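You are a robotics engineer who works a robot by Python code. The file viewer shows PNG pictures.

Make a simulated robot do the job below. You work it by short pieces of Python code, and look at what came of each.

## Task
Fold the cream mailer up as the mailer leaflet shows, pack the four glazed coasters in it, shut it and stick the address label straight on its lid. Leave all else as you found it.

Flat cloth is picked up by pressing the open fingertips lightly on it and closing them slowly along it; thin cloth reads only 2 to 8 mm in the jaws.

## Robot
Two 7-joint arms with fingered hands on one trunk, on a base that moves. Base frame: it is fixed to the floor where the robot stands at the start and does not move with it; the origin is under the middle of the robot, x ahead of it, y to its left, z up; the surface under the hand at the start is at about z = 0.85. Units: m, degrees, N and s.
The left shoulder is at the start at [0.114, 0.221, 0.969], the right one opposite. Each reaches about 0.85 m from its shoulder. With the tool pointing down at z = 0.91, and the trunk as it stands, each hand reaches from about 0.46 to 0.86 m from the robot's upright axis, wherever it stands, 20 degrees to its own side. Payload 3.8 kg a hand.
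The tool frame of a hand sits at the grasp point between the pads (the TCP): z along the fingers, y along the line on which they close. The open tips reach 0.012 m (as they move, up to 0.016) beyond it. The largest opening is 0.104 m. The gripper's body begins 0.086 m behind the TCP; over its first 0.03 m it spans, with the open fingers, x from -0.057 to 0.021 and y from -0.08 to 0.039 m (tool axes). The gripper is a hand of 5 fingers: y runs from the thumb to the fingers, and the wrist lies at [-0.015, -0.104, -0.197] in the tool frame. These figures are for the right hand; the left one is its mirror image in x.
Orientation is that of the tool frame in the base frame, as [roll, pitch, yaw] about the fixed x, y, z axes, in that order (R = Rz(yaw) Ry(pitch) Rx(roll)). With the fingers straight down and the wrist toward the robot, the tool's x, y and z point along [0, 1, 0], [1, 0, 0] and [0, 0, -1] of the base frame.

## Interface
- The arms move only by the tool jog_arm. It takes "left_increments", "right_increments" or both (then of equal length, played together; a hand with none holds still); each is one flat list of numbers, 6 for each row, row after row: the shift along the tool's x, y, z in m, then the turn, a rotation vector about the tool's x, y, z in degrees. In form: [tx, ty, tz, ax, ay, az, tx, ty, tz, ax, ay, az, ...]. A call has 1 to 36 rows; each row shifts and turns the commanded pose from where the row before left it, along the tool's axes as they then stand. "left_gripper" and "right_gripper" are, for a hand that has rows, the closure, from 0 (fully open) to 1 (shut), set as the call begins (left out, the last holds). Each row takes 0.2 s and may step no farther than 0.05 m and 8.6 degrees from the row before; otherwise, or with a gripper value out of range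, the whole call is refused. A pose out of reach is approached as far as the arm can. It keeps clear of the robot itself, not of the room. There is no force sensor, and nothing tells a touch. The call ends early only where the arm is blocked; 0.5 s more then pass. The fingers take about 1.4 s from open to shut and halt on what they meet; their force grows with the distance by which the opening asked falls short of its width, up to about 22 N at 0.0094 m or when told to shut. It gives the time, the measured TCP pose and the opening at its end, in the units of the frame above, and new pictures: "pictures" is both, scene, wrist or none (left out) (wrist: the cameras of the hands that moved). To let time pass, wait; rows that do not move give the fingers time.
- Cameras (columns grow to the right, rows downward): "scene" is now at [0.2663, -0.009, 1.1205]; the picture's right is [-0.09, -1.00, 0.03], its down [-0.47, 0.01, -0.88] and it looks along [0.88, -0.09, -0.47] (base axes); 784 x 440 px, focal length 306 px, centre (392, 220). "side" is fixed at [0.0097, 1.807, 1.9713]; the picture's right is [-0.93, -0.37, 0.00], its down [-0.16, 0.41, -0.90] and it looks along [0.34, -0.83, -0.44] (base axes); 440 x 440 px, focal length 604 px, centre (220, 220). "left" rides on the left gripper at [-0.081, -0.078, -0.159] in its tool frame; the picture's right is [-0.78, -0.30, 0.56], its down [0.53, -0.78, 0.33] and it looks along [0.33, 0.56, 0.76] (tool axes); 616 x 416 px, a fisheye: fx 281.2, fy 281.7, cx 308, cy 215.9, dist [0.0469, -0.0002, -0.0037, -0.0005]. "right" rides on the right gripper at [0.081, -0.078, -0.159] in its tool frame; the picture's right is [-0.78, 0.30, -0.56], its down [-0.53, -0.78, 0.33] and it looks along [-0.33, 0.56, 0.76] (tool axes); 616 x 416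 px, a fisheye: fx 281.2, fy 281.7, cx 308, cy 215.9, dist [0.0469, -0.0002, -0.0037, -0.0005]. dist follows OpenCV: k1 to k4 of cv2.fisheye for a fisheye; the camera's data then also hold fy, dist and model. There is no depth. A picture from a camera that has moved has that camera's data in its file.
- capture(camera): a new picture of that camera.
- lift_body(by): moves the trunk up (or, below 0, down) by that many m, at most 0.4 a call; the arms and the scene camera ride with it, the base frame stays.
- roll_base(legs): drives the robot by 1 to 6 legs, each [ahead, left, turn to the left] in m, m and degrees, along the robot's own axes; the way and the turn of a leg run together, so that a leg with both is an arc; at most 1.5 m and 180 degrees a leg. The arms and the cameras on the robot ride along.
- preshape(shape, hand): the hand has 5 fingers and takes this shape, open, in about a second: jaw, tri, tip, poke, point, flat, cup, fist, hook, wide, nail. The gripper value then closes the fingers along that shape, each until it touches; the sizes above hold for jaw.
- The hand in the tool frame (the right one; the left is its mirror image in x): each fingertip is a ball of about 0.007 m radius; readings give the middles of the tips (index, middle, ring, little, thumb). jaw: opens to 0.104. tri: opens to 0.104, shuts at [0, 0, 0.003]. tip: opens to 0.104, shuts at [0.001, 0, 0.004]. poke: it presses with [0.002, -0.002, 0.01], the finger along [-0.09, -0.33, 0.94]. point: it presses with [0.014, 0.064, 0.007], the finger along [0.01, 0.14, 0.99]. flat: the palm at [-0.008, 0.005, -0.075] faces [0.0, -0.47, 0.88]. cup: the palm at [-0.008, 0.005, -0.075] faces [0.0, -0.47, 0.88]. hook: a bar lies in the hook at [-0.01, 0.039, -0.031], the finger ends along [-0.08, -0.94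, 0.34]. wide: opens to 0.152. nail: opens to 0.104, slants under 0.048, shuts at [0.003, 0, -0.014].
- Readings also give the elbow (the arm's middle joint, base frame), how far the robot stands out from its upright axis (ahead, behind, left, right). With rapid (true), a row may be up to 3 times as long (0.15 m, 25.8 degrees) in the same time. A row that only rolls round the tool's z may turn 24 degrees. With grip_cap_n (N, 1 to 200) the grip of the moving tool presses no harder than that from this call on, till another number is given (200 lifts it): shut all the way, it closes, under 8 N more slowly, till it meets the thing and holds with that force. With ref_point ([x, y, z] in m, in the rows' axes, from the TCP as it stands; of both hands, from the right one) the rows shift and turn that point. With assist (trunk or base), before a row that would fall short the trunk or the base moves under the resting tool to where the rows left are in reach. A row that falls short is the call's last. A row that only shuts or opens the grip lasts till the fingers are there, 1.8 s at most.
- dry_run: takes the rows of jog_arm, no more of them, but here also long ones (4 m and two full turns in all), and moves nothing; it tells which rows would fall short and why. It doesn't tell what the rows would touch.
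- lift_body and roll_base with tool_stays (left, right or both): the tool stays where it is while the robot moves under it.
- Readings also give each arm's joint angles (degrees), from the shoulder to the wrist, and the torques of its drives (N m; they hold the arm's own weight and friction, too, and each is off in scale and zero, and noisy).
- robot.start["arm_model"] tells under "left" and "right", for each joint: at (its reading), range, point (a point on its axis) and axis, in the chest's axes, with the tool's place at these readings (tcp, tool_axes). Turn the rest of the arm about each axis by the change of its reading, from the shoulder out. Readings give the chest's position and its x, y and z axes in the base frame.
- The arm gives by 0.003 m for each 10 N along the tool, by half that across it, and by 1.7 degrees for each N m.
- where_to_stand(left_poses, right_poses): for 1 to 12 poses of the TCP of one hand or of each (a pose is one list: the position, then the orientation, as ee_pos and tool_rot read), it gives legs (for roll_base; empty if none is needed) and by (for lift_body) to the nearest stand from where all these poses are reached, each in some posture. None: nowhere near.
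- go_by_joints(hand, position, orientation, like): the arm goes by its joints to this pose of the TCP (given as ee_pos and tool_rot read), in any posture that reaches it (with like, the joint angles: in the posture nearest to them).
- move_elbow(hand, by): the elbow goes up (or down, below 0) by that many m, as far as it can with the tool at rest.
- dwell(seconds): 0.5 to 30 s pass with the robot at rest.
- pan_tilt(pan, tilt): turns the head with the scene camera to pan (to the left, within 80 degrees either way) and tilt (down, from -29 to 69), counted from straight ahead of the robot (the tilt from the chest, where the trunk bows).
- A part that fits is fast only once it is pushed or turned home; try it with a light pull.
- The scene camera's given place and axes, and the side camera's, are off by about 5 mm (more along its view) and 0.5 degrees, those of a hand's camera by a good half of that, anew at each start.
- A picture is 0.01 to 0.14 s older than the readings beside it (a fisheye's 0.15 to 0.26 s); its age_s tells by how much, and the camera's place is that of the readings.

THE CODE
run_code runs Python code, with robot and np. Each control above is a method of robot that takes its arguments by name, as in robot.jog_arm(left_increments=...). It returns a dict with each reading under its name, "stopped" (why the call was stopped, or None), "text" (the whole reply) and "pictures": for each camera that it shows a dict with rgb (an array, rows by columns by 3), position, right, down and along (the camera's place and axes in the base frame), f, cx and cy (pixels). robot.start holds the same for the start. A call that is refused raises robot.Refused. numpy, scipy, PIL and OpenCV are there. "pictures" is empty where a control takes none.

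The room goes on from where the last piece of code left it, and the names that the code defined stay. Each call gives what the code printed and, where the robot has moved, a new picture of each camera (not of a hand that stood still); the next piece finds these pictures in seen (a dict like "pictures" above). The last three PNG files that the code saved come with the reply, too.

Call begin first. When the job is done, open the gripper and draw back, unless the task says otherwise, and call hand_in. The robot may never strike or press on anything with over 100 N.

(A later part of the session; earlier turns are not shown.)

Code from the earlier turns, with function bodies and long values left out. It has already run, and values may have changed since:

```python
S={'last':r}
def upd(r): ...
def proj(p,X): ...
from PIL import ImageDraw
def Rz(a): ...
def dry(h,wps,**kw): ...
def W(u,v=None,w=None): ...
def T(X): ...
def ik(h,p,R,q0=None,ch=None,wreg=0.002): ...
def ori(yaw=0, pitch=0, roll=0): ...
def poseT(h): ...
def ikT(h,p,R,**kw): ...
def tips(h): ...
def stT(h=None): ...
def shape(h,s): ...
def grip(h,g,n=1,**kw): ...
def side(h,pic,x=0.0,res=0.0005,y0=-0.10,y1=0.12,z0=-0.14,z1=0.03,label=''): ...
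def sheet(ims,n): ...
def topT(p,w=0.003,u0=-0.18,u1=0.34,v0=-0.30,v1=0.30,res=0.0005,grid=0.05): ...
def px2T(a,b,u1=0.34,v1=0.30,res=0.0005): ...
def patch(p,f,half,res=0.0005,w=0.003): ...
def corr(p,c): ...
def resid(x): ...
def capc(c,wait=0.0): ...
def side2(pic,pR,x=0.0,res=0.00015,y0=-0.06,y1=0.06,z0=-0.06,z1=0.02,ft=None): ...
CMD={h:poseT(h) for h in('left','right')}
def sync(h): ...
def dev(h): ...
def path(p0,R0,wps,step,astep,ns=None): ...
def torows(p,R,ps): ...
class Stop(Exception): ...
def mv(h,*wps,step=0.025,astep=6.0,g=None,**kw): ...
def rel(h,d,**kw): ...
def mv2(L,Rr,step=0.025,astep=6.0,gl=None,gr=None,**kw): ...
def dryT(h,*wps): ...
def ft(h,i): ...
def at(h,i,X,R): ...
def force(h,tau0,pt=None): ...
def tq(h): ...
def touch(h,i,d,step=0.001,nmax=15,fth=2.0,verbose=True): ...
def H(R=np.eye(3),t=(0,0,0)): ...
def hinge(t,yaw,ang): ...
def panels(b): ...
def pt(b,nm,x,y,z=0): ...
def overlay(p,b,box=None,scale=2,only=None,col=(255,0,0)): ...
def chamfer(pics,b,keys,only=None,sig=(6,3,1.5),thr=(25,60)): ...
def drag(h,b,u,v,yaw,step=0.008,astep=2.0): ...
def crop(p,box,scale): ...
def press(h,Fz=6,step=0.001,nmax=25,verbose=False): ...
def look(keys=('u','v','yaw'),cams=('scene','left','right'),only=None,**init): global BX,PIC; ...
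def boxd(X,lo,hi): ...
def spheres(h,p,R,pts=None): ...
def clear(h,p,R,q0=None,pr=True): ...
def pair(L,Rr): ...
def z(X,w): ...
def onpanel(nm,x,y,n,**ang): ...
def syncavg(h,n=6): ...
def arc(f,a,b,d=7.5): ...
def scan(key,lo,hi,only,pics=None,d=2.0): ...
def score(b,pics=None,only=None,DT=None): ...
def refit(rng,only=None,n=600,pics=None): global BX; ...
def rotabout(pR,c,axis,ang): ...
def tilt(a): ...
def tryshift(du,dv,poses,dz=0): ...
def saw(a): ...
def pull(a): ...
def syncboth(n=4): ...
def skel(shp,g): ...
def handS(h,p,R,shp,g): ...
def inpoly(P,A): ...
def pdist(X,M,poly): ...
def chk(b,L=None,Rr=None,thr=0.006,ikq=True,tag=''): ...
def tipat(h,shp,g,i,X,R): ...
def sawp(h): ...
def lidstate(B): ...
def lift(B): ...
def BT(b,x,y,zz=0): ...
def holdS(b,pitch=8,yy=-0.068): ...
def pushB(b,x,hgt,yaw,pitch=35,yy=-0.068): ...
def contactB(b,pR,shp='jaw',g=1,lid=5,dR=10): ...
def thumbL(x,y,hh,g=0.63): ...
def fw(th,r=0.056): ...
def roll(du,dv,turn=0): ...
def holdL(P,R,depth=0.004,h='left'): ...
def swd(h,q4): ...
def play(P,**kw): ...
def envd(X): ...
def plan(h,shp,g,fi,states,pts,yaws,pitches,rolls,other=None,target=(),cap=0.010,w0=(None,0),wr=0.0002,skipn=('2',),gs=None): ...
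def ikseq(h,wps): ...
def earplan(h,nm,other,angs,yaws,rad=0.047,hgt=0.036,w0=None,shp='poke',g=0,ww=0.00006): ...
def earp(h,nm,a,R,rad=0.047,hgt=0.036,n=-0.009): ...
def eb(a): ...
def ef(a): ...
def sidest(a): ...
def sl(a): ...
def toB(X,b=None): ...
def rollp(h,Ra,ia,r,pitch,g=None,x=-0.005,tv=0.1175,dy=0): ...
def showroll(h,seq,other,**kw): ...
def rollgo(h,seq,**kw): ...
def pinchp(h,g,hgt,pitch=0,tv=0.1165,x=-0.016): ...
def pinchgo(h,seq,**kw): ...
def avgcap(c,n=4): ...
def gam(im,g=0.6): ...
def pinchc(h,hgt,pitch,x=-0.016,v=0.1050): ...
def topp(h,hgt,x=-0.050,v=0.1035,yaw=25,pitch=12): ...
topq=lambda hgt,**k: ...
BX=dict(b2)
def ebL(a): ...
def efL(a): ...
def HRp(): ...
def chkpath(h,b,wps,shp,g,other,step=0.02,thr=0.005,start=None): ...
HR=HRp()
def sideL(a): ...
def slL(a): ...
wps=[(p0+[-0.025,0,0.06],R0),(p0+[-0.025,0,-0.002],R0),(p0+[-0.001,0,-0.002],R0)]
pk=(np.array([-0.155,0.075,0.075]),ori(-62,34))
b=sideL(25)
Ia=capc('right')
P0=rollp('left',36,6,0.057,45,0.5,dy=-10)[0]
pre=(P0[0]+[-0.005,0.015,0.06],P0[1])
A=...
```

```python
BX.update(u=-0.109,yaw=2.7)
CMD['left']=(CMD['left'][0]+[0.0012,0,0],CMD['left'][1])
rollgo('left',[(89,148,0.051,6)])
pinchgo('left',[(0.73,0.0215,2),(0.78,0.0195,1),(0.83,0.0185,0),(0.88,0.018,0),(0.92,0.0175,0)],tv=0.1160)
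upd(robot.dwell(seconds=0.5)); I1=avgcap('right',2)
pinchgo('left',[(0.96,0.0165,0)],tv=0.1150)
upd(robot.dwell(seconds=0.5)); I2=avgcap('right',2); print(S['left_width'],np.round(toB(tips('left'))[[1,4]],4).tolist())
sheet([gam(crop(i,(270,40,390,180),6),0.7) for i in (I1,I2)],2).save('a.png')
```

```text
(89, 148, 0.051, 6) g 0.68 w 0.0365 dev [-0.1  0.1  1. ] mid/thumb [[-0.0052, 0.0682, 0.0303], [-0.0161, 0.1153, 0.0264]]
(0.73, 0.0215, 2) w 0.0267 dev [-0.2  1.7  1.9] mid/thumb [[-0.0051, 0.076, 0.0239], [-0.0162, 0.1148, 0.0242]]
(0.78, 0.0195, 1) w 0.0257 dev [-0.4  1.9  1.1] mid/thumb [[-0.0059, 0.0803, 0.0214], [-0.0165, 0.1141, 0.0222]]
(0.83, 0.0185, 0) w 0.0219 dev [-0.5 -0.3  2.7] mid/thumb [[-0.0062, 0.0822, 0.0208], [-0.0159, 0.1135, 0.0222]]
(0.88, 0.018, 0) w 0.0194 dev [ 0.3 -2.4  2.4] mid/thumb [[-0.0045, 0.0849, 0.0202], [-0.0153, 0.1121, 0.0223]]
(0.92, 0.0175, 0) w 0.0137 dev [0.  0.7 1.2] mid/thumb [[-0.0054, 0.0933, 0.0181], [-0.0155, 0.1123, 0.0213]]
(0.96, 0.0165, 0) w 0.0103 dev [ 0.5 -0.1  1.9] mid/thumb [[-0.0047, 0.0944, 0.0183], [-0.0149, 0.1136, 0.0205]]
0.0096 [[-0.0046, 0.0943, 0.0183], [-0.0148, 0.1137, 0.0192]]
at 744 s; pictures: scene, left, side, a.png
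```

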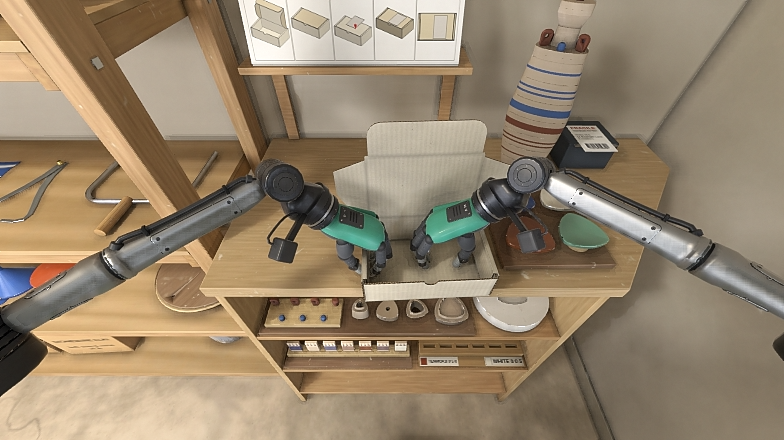

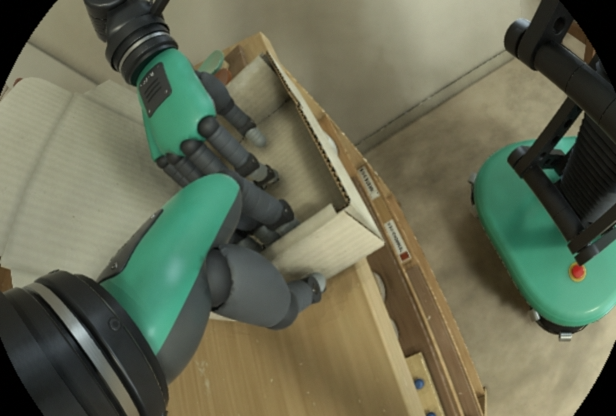

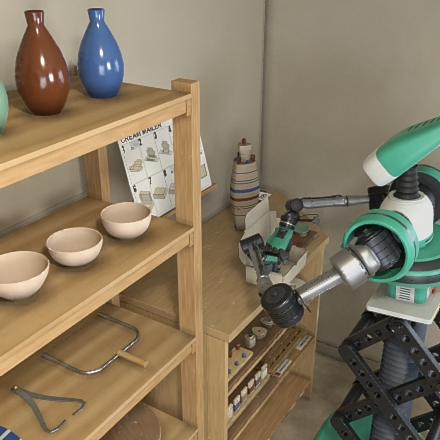

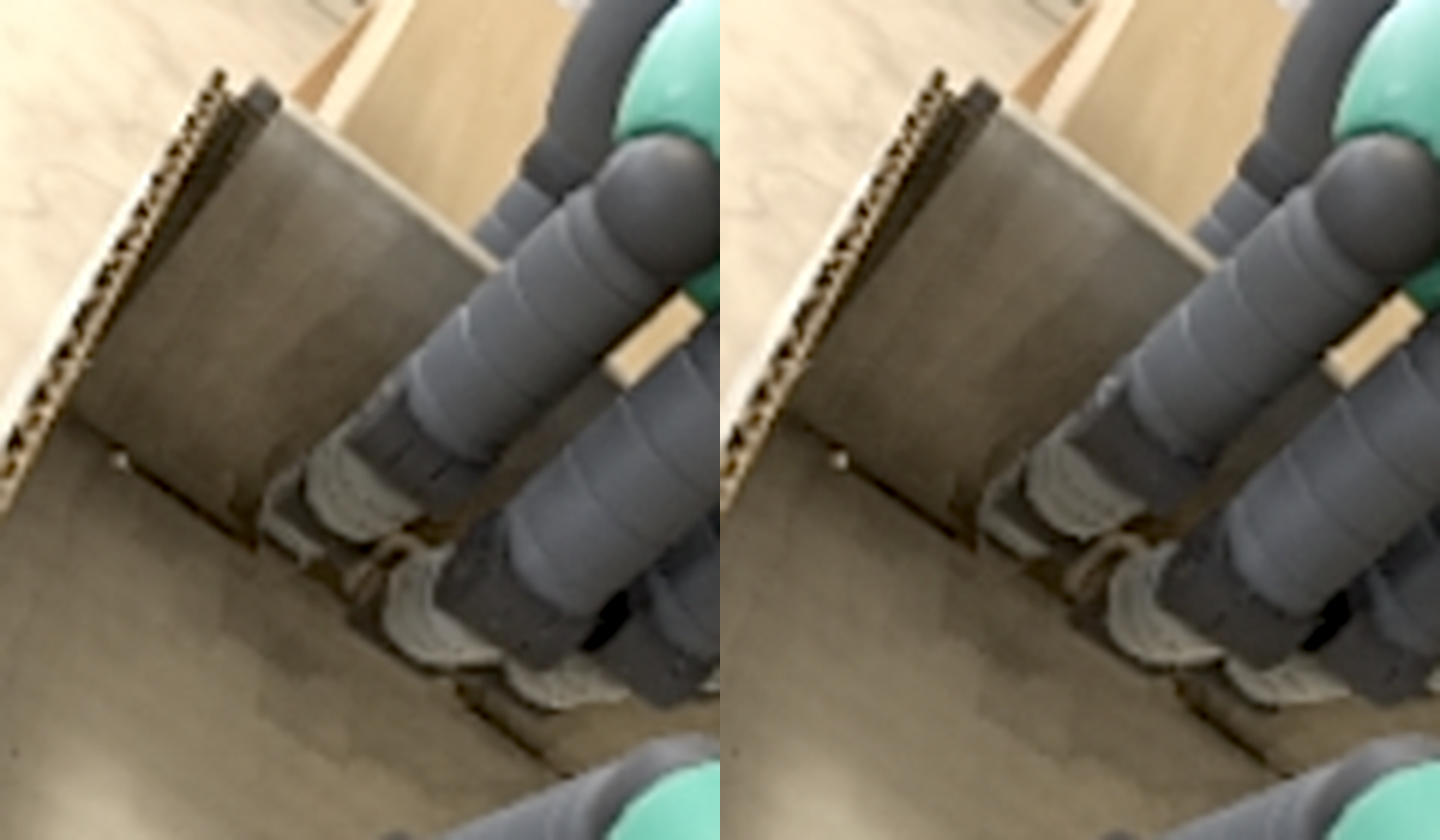

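```python
rel('left',[0,0,0.002]); grip('left',0.86,n=2); grip('left',0.68,n=2); print(S['left_width'],np.round(toB(tips('left'))[[1,4]],4).tolist())
rel('left',[0,0,0.015])
upd(robot.dwell(seconds=1.0)); I3=avgcap('right',2)
sheet([gam(crop(i,(270,40,390,180),6),0.7) for i in (I2,I3)],2).save('a.png')
```

```text
l [-0.1295 -0.0089  0.0217] dev [ 0.4 -0.2  0.3] [ 0.  -0.1 -0.2] w 0.0101 q [ 53  40 -60 101  83 -66 -40]
0.0343 [[-0.0044, 0.0811, 0.0171], [-0.015, 0.1303, 0.0174]]
l [-0.1307 -0.0086  0.0366] dev [-0.8  0.1  0.2] [-0.1 -0.2 -0.1] w 0.0348 q [ 54  41 -59 103  84 -67 -39]
at 749 s; pictures: scene, left, side, a.png
```

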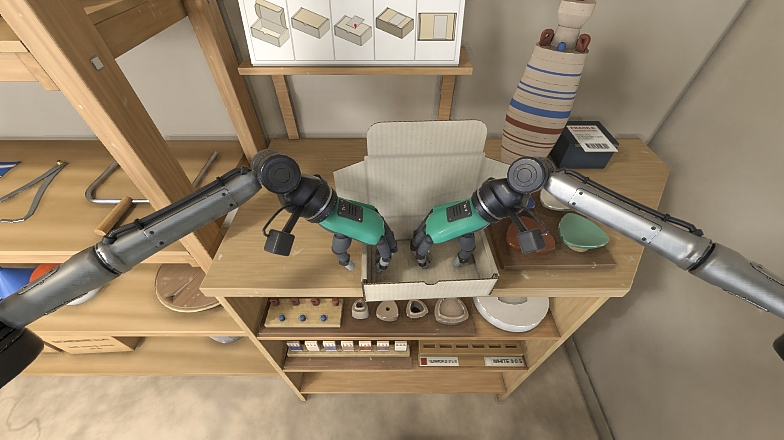

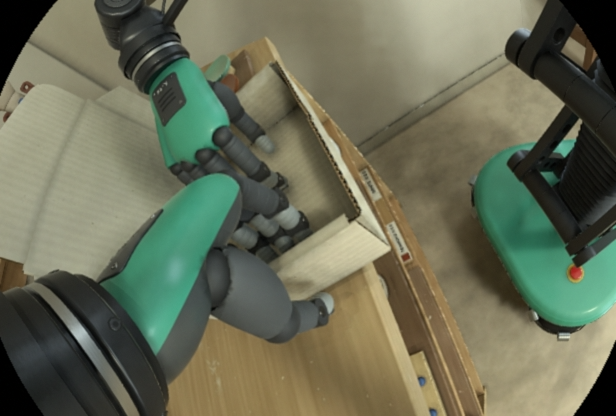

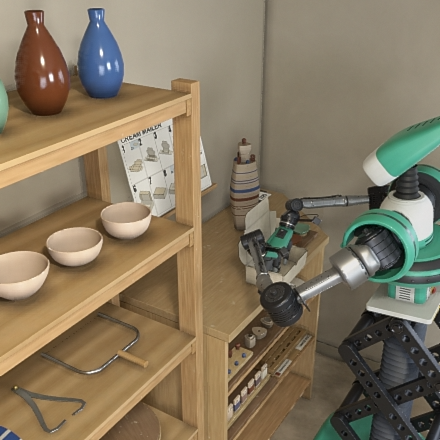

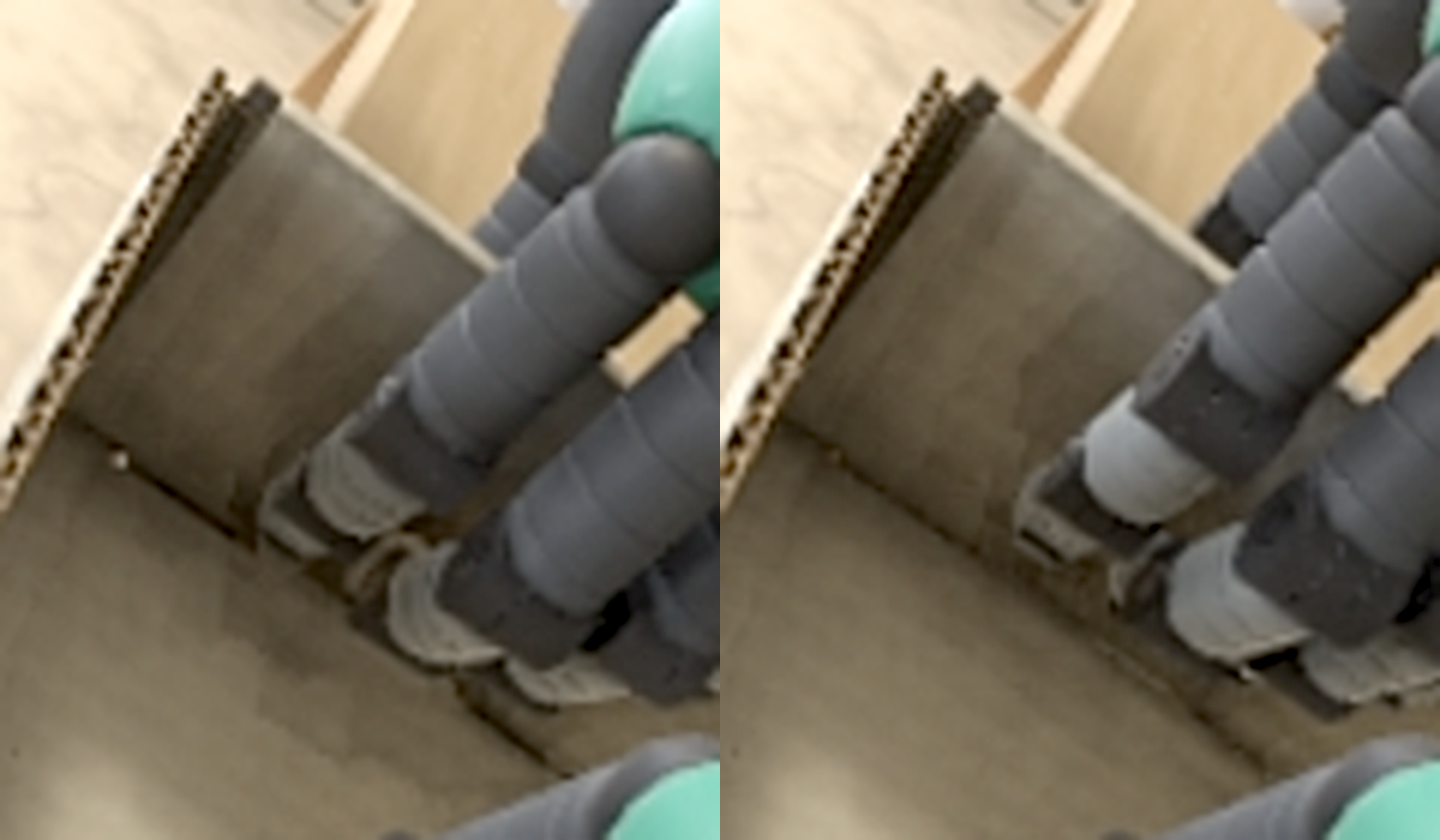

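```python
BX.update(L=90,iL=180)
def rowpress(h,hgt,x=0.004,v=0.1038):
    s=1 if h=='right' else -1
    return tipat(h,'jaw',0.55,1,BT(BX,x,-s*v,hgt),ori(BX['yaw']+s*90,0))
rel('left',[0,0,0.055]); mv('left',rowpress('left',0.085),g=0.55); mv('left',rowpress('left',0.078)); t0=tq('left')
print(np.round(toB(tips('left'))[:3],4).tolist())
for hh in (0.073,0.069,0.065,0.062):
    mv('left',rowpress('left',hh),quiet=True,step=0.002); print(hh,dev('left')[0],force('left',t0),np.round(toB(tips('left'))[:2],4).tolist())
upd(robot.dwell(seconds=1))
mv('left',rowpress('left',0.08),step=0.004); mv('left',rowpress('left',0.11))
rel('right',[0,0,0.02],step=0.006); rel('right',[-0.005,0,0.085])
look(None); refit(dict(u=0.002,v=0.002,yaw=1,F=4,B=3,lid=3,L=2,R=2),n=400)
sheet([overlay(PIC['scene'],BX,(280,100,600,320),2.5),gam(crop(PIC['right'],(160,60,480,280),2.5),0.8)],1).save('b.png')
```

```text
l [-0.1319 -0.0077  0.0913] dev [-2.   1.  -0.1] [ 0.  -0.2 -0.1] w 0.0348 q [ 59  42 -58 106  87 -72 -35]
l [-0.1223  0.0205  0.0891] dev [ 0.1 -0.7  1. ] [-0.1 -0.2 -0.1] w 0.0464 q [ 58  45 -56 104  90 -72 -40]
l [-0.1224  0.0208  0.0812] dev [-0.1 -0.5  0.1] [-0.1 -0.1 -0.1] w 0.0466 q [ 57  45 -56 104  89 -72 -40]
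[[-0.0134, 0.1034, 0.0774], [0.0048, 0.1043, 0.0773], [0.0199, 0.1031, 0.0818]]
0.073 [ 0.6 -0.5  3.2] [ 0.1 -0.1  2.8] [[-0.0126, 0.1033, 0.0755], [0.0056, 0.1042, 0.0754]]
0.069 [ 0.1 -0.9  6.2] [-0.2 -1.2  9.9] [[-0.0131, 0.1029, 0.0749], [0.0051, 0.1038, 0.0747]]
0.065 [-1.  -2.3  9.6] [-0.9 -1.2 15.5] [[-0.0138, 0.1031, 0.0748], [0.0029, 0.1018, 0.0759]]
0.062 [-0.3 -1.7 12.7] [-1.4 -1.7 21.6] [[-0.0132, 0.1029, 0.0741], [0.0021, 0.1017, 0.0751]]
l [-0.1223  0.0223  0.0839] dev [0.  1.1 0.8] [-0.  -0.  -0.1] w 0.0472 q [ 57  45 -56 104  89 -72 -40]
l [-0.1242  0.023   0.1125] dev [-1.9  1.8 -0.6] [-0.1 -0.1 -0.1] w 0.048 q [ 60  45 -54 105  91 -75 -38]
r [-0.1109 -0.1496  0.0236] dev [-0.3 -0.6  0.1] [ 0.2  0.1 -0.3] w 0.0425 q [ 56  46 -62  98  91 -65 -48]
r [-0.1175 -0.1521  0.1078] dev [-1.9 -3.1 -0.7] [ 0.2  0.1 -0.4] w 0.0425 q [ 62  49 -58 104  95 -72 -41]
{'u': -0.1079, 'v': -0.1088, 'yaw': 3.0369, 'F': 85.1566, 'B': 87.1387, 'lid': 0.4967, 'L': 93.6961, 'R': 85.1673} score 0.54
at 761 s; pictures: scene, right, left, side, b.png
```

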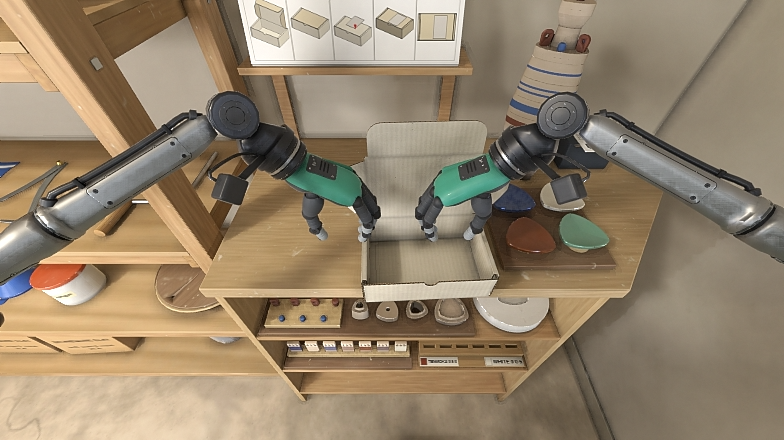

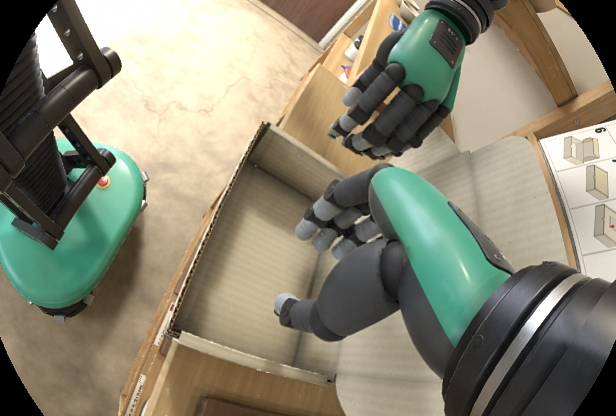

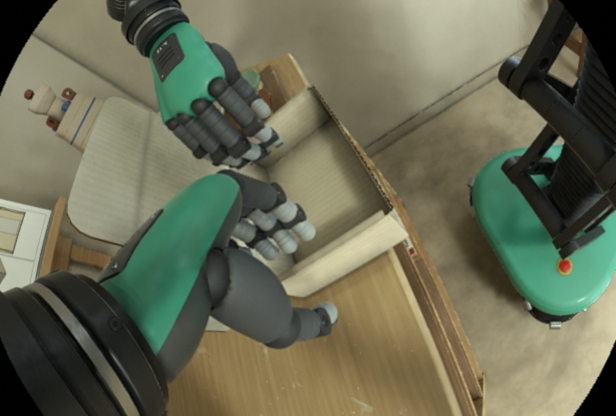

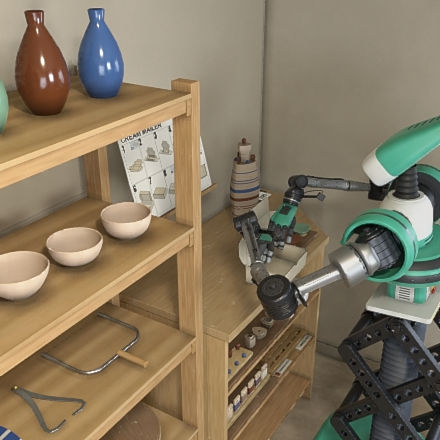

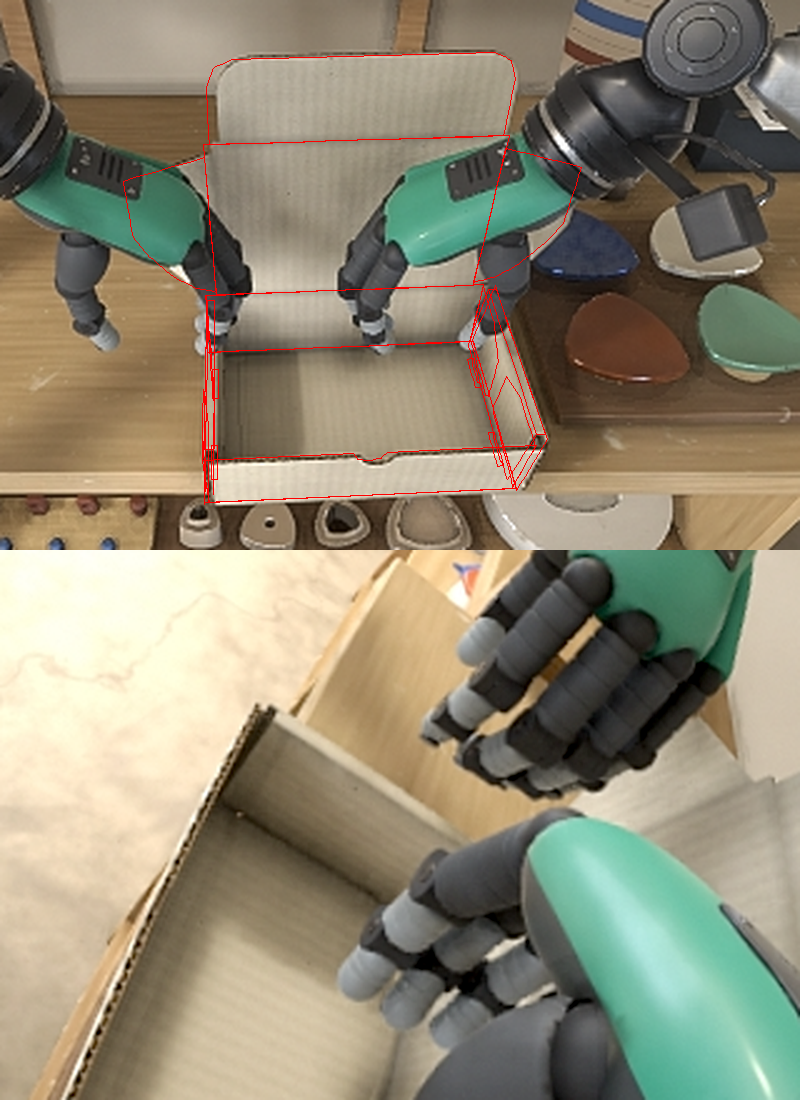

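```python
BX.update(L=90,R=90,v=-0.1122,u=-0.1085,yaw=2.9,lid=-2)
def pc(h,b,hgt,x=-0.012):
    s=1 if h=='right' else -1; R=ori(b['yaw']+s*90,0); return (BT(b,x,-s*0.1053,hgt)-R@[0,0,0.003],R)
CMD['right']=(CMD['right'][0]+[-0.001,-0.0015,0],CMD['right'][1])
mv2([pc('left',BX,0.095)],[pc('right',BX,0.095)],gl=0.74,gr=0.74)
mv2([pc('left',BX,0.05)],[pc('right',BX,0.05)],step=0.015)
upd(robot.jog_arm(left_increments=[0.0]*12,right_increments=[0.0]*12,left_gripper=1.0,right_gripper=1.0,grip_cap_n=5)); upd(robot.dwell(seconds=1.0)); print(S['left_width'],S['right_width'])
b2=dict(BX,u=-0.070,v=-0.095,yaw=0)
mv2([pc('left',b2,0.05)],[pc('right',b2,0.05)],step=0.005,astep=1)
upd(robot.jog_arm(left_increments=[0.0]*12,right_increments=[0.0]*12,left_gripper=0.72,right_gripper=0.72,grip_cap_n=200))
BX=dict(b2)
mv2([pc('left',BX,0.11)],[pc('right',BX,0.11)])
mv2([(np.array([-0.13,0.12,0.13]),ori(-60,10))],[(np.array([-0.13,-0.33,0.13]),ori(30,0))],gr=0.0)
look(None); refit(dict(u=0.003,v=0.003,yaw=1.5,F=3,B=2,lid=3),n=400)
sheet([overlay(PIC['scene'],BX,(280,100,680,340),2),crop(PIC['right'],(0,0,616,416),1.3)],1).crop((0,0,800,1020)).save('b.png')
```

```text
l [-0.1275 -0.006   0.0998] dev [-1.6  1.7  1.8] [-0.   0.1 -0.3] w 0.0275 q [ 59  41 -56 105  87 -73 -35]
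r [-0.1154 -0.2178  0.0992] dev [-0.2  0.2  1.2] [ 0.2 -0.1 -0.1] w 0.0261 q [ 59  55 -55 101 102 -76 -56]
l [-0.1271 -0.0075  0.0524] dev [-1.3  0.1 -0.6] [-0.   0.1 -0.3] w 0.0257 q [ 55  41 -58 103  84 -69 -38]
r [-0.1136 -0.2154  0.0539] dev [1.5 2.5 0.9] [ 0.2  0.  -0.1] w 0.0263 q [ 55  54 -56  99  99 -73 -59]
0.0036 0.0046
l [-0.0841  0.0101  0.0542] dev [-2.1 -0.2  1.2] [-0.1 -0.2 -0.2] w 0.0026 q [ 59  37 -58  91  89 -72 -49]
r [-0.0814 -0.1977  0.0547] dev [0.6 2.6 1.7] [0.3 0.  0.3] w 0.0044 q [ 60  48 -59  92  98 -72 -57]
l [-0.0811  0.0079  0.1127] dev [ 0.9 -2.4 -0.3] [0.1 0.  0.2] w 0.0307 q [ 64  38 -55  94  92 -78 -44]
r [-0.0827 -0.1965  0.1116] dev [-0.7  3.8 -1.4] [ 0.3 -0.  -0.1] w 0.0268 q [ 64  48 -56  95 100 -77 -52]
l [-0.1306  0.1196  0.129 ] dev [-0.6 -0.4 -1. ] [ 0.1 -0.5  0.3] w 0.0307 q [ 44  74 -43 121  96 -50 -25]
r [-0.1305 -0.3297  0.1295] dev [-0.5  0.3 -0.5] [ 0.  -0.2  0. ] w 0.0977 q [ 51  88 -50 125  81 -51   9]
{'u': -0.0709, 'v': -0.093, 'yaw': 0.1611, 'F': 84.7489, 'B': 82.8658, 'lid': 5.0551} score 0.56
at 776 s; pictures: scene, right, left, side, b.png
```

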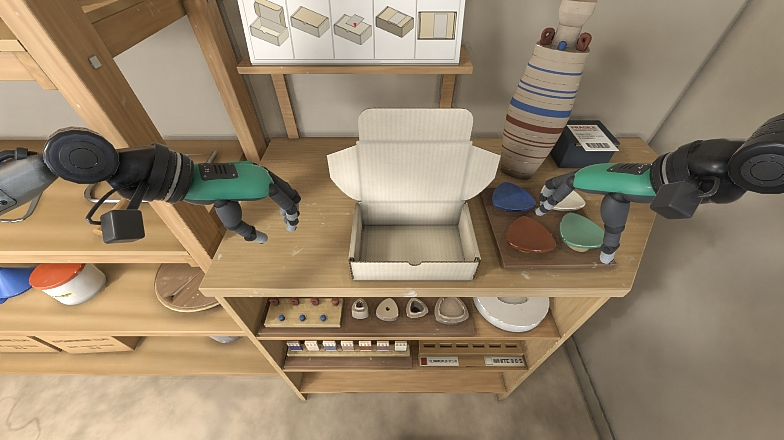

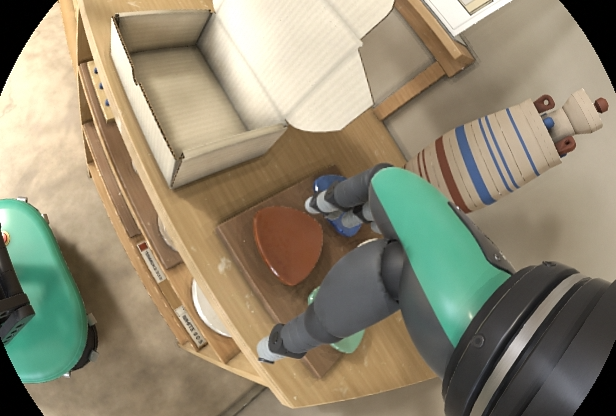

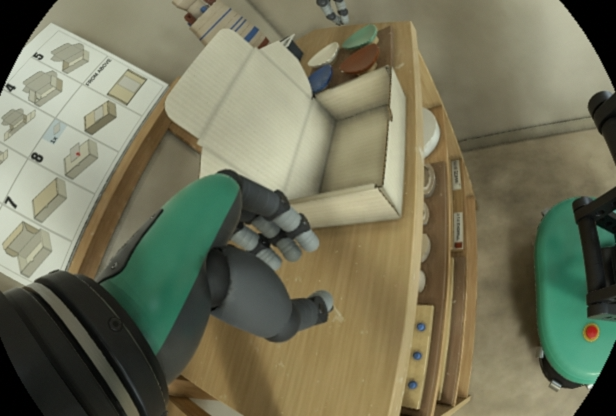

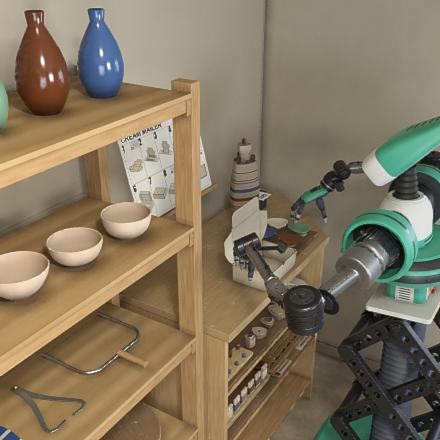

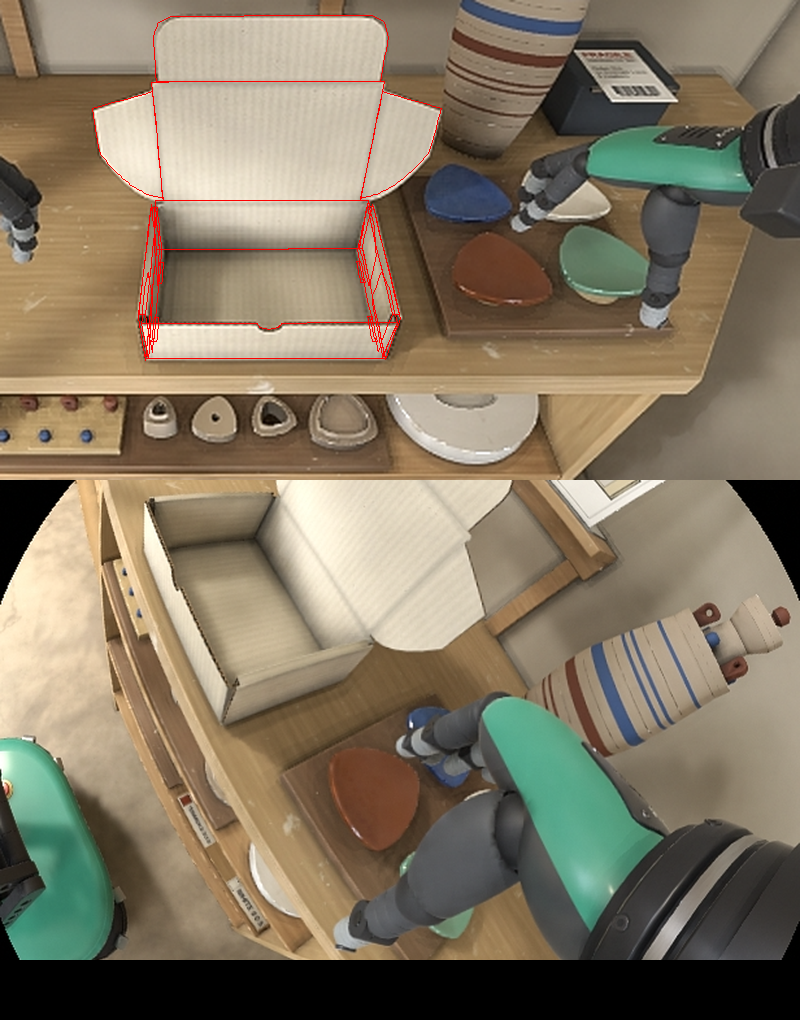

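```python
VW=[]
CMD['right']=(CMD['right'][0]+[0,0.001,0],CMD['right'][1])
for P in [(np.array([-0.10,-0.44,0.14]),ori(45,0)),(np.array([-0.04,-0.50,0.14]),ori(60,0)),(np.array([-0.15,-0.47,0.09]),ori(50,25))]:
    chk(BX,None,(P,'jaw',0))
    mv('right',P); VW.append(capc('right',0.6))
VS=capc('scene')
sheet([crop(i,(0,0,616,416),1.25) for i in VW],2).save('a.png')
sheet([topT(i,0.038,-0.14,0.14,-0.50,-0.24,0.0005,0.05) for i in VW[:2]+[VS]],3).save('b.png')
```

```text
R q[ 52  87 -48 101 110 -59 -38] 
r [-0.0986 -0.4389  0.1402] dev [1.4 1.1 0.2] [ 0.6 -0.1  0.1] w 0.0977 q [ 52  87 -48 100 110 -59 -39]
 R q[ 65  67 -49  66 108 -82 -66] 
r [-0.0387 -0.5009  0.141 ] dev [ 1.3 -0.9  1. ] [ 0.1  0.1 -0.4] w 0.0977 q [ 65  66 -48  65 107 -82 -65]
 R q[ 74 100 -94  97 164 -47 -98] 
r [-0.1478 -0.469   0.0867] dev [ 2.2  1.  -3.3] [0.1 0.  0.2] w 0.0977 q [ 75 100 -93  98 163 -47 -97]
at 787 s; pictures: scene, right, side, a.png, b.png
```

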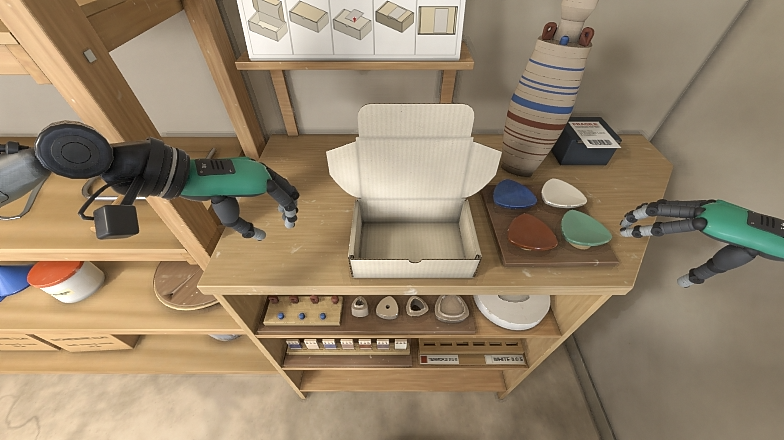

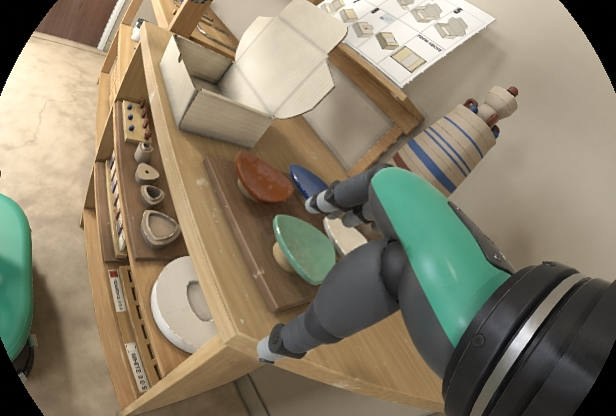

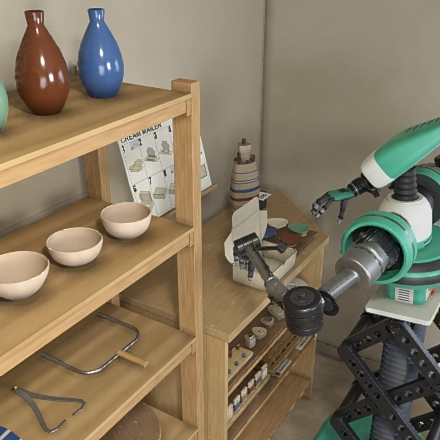

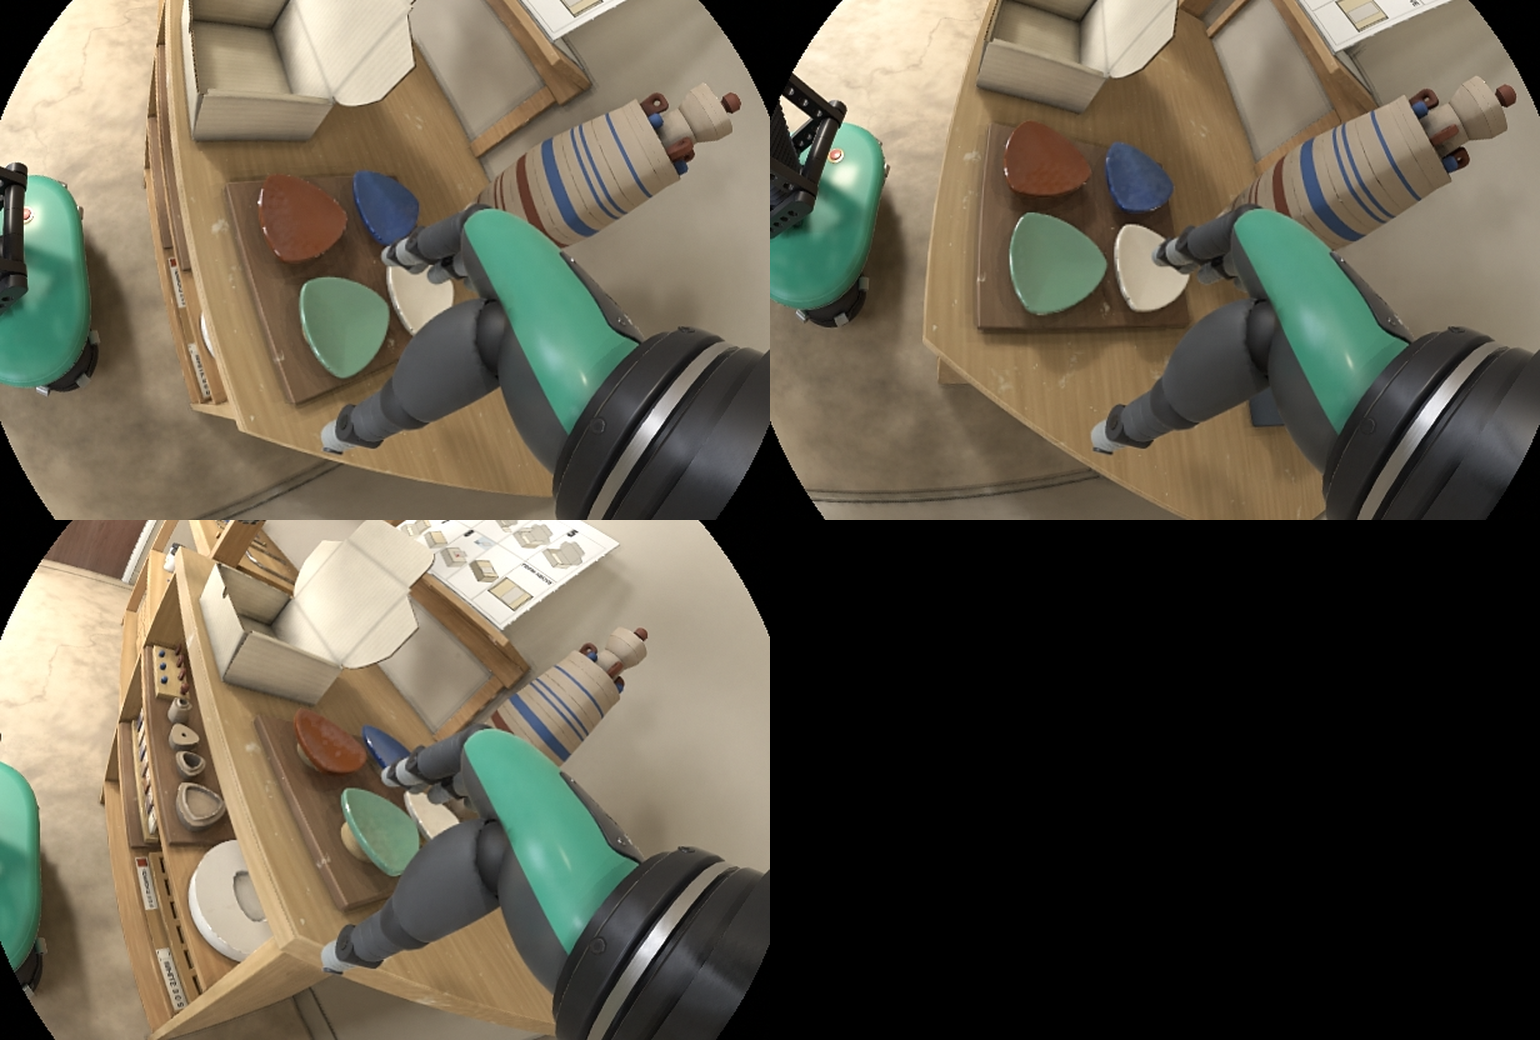

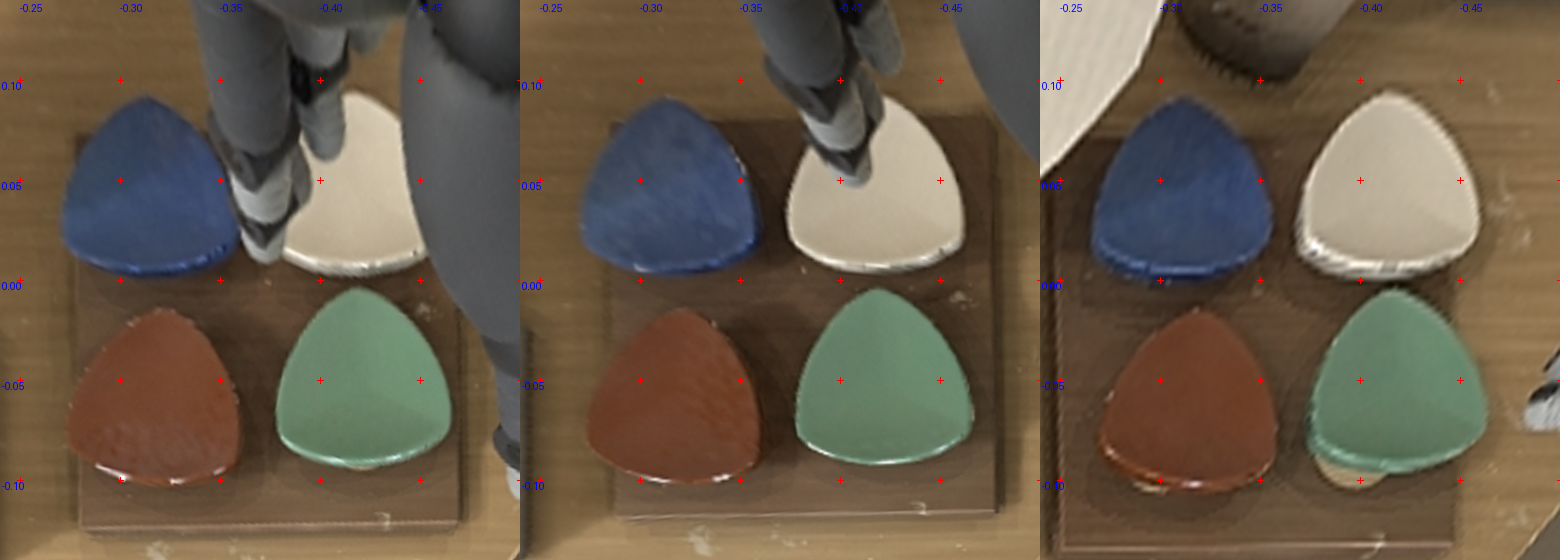

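```python
print(S['right_fingertips'],S['right_width'])
def rtri(cu,cv,ang,Wd=0.087,rc=0.011,n=40):
    s=Wd-2*rc; Rr=s/np.sqrt(3); C=[np.array([cu+Rr*np.cos(np.radians(ang+120*k)),cv+Rr*np.sin(np.radians(ang+120*k))]) for k in range(3)]; out=[]
    for k in range(3):
        for t in np.linspace(-30,30,n//4): a=np.radians(ang+120*k+t); out.append(C[k]+rc*np.array([np.cos(a),np.sin(a)]))
        for t in np.linspace(-30,30,n): a=np.radians(ang+120*k+60+t); out.append(C[(k+2)%3]+(s+rc)*np.array([np.cos(a),np.sin(a)]))
    return np.array(out)
CO=dict(red=[-0.063,-0.318,-4],green=[-0.053,-0.4215,2],blue=[0.042,-0.3145,2],white=[0.043,-0.4175,0])
def drawco(im,p,box,scale,ws=(0.038,),keys=None):
    d=ImageDraw.Draw(im)
    for k,c in CO.items():
        if keys and k not in keys: continue
        for w_ in ws:
            Q=rtri(*c[:3]); Q=np.c_[Q,np.full(len(Q),w_)]; uv=(proj(p,W(Q))+0.5-box[:2])*scale; d.line([tuple(x) for x in uv],fill=(255,255,0))
    return im
b3=(215,140,375,300); 
sheet([gam(crop(VW[2],b3,5),0.8),drawco(crop(VW[2],b3,5),VW[2],b3,5)],2).save('a.png')
b2_=(175,90,345,260); b1=(190,125,370,305)
sheet([drawco(crop(VW[1],b2_,4.7),VW[1],b2_,4.7),drawco(crop(VW[0],b1,4.44),VW[0],b1,4.44)],2).save('b.png')
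```

```text
[[0.006, 0.0531, 0.0042], [-0.0113, 0.0588, 0.0041], [-0.0265, 0.0601, 0.0004], [-0.0431, 0.0574, -0.0189], [0.0005, -0.0597, 0.002]] 0.0977
at 787 s; pictures: a.png, b.png
```

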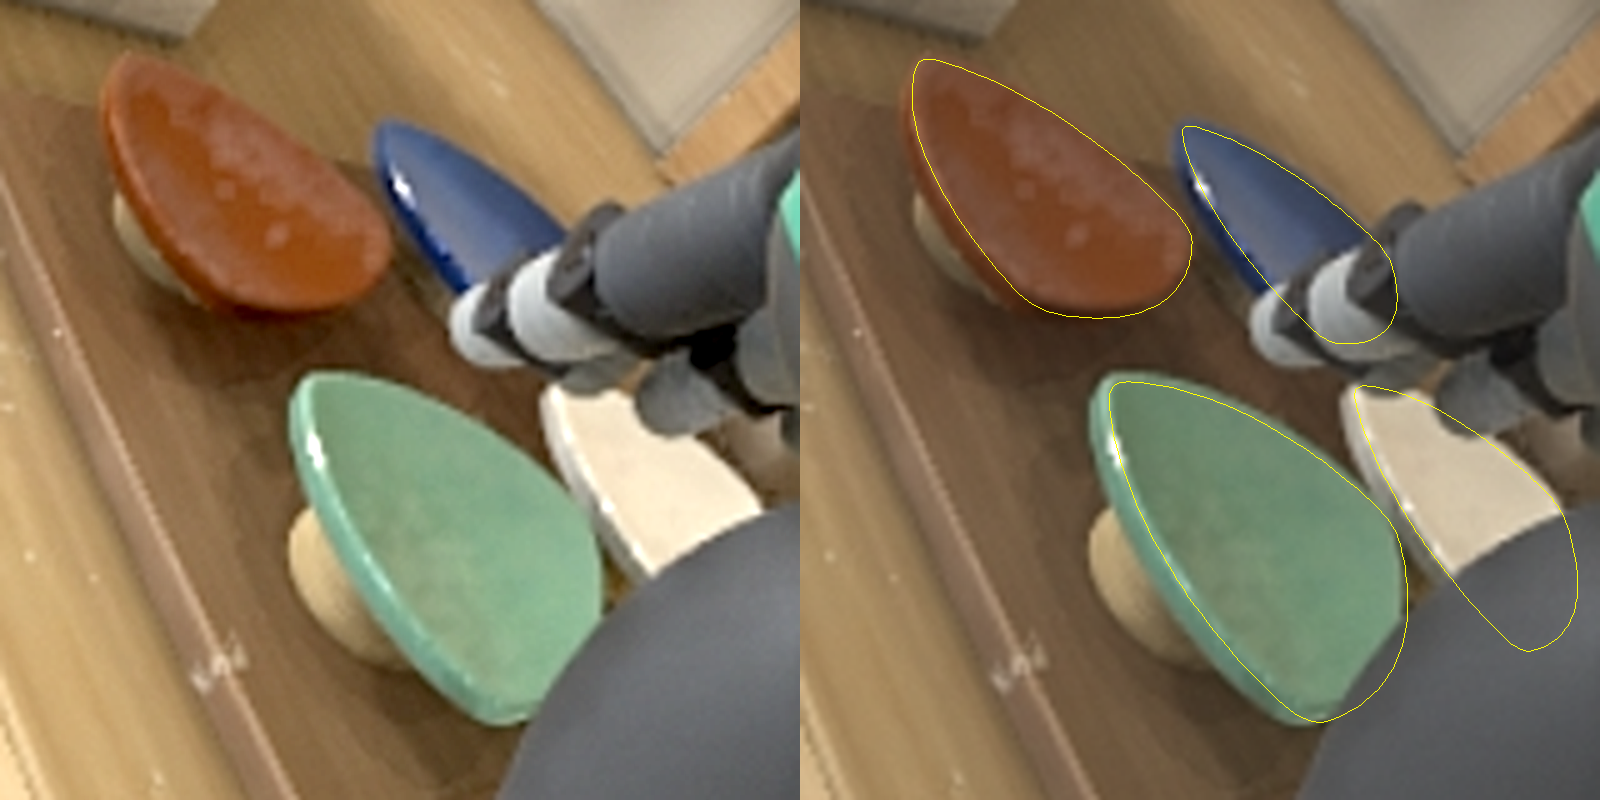

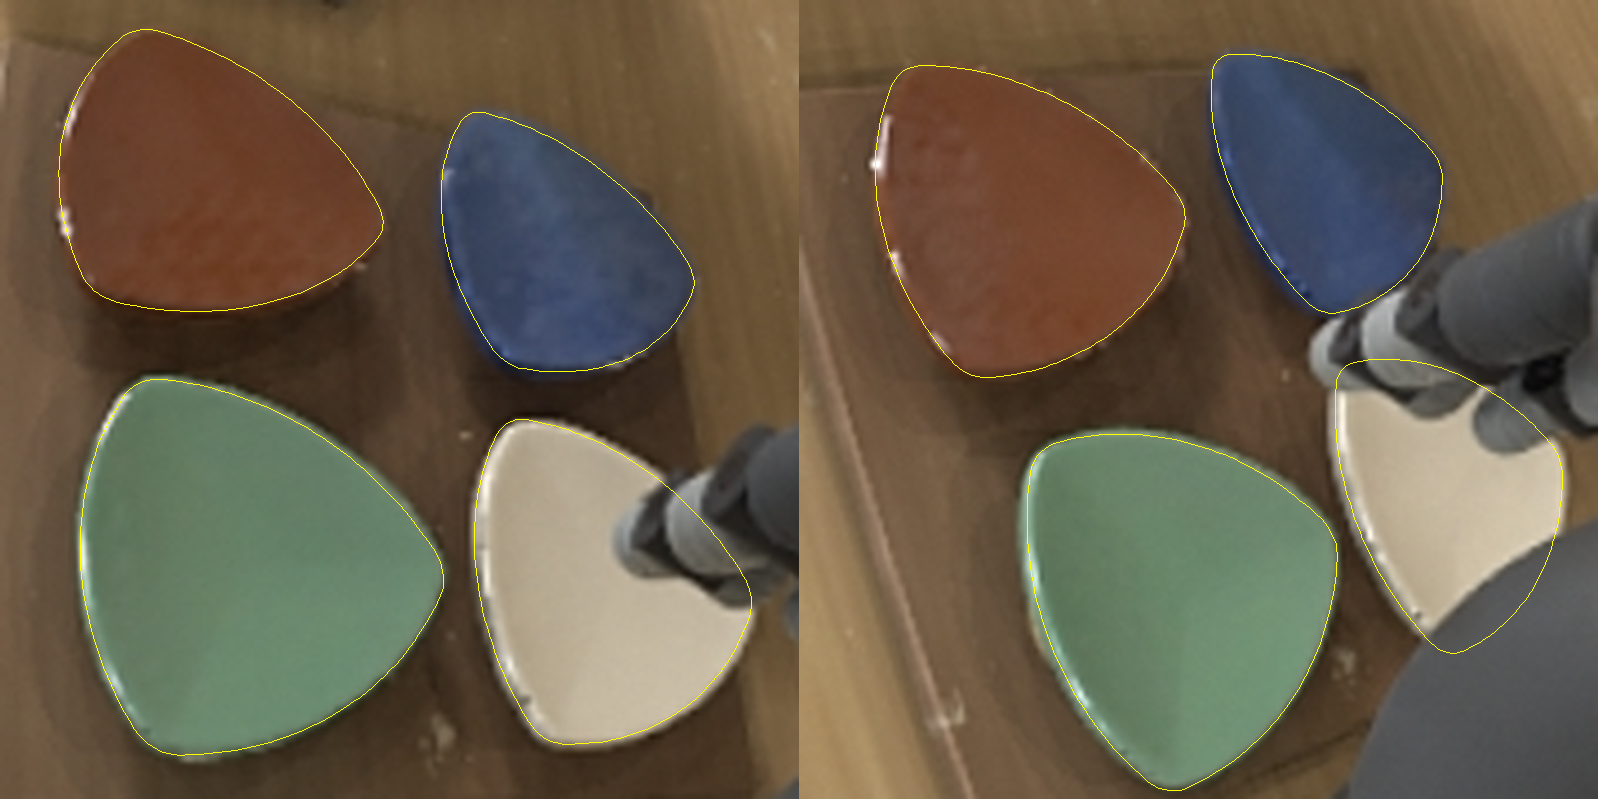

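```python
VA=dict(c=(0.176,-0.37),w=[0,0.05,0.1,0.15,0.2,0.25,0.3],r=[0.045,0.058,0.066,0.07,0.067,0.06,0.05])
def drawva(p,box,scale):
    im=crop(p,box,scale); d=ImageDraw.Draw(im); t=np.linspace(0,2*np.pi,50)
    for w_,r_ in zip(VA['w'],VA['r']):
        Q=np.c_[VA['c'][0]+r_*np.cos(t),VA['c'][1]+r_*np.sin(t),np.full(50,w_)]; uv=(proj(p,W(Q))+0.5-box[:2])*scale; d.line([tuple(x) for x in uv],fill=(0,255,0))
    return im
SD=capc('side')
sheet([drawva(VS,(460,0,640,200),3.5),drawva(VW[1],(370,40,610,307),2.625),drawva(SD,(200,125,290,225),7)],3).save('a.png')
```

```text
at 789 s; pictures: a.png
```

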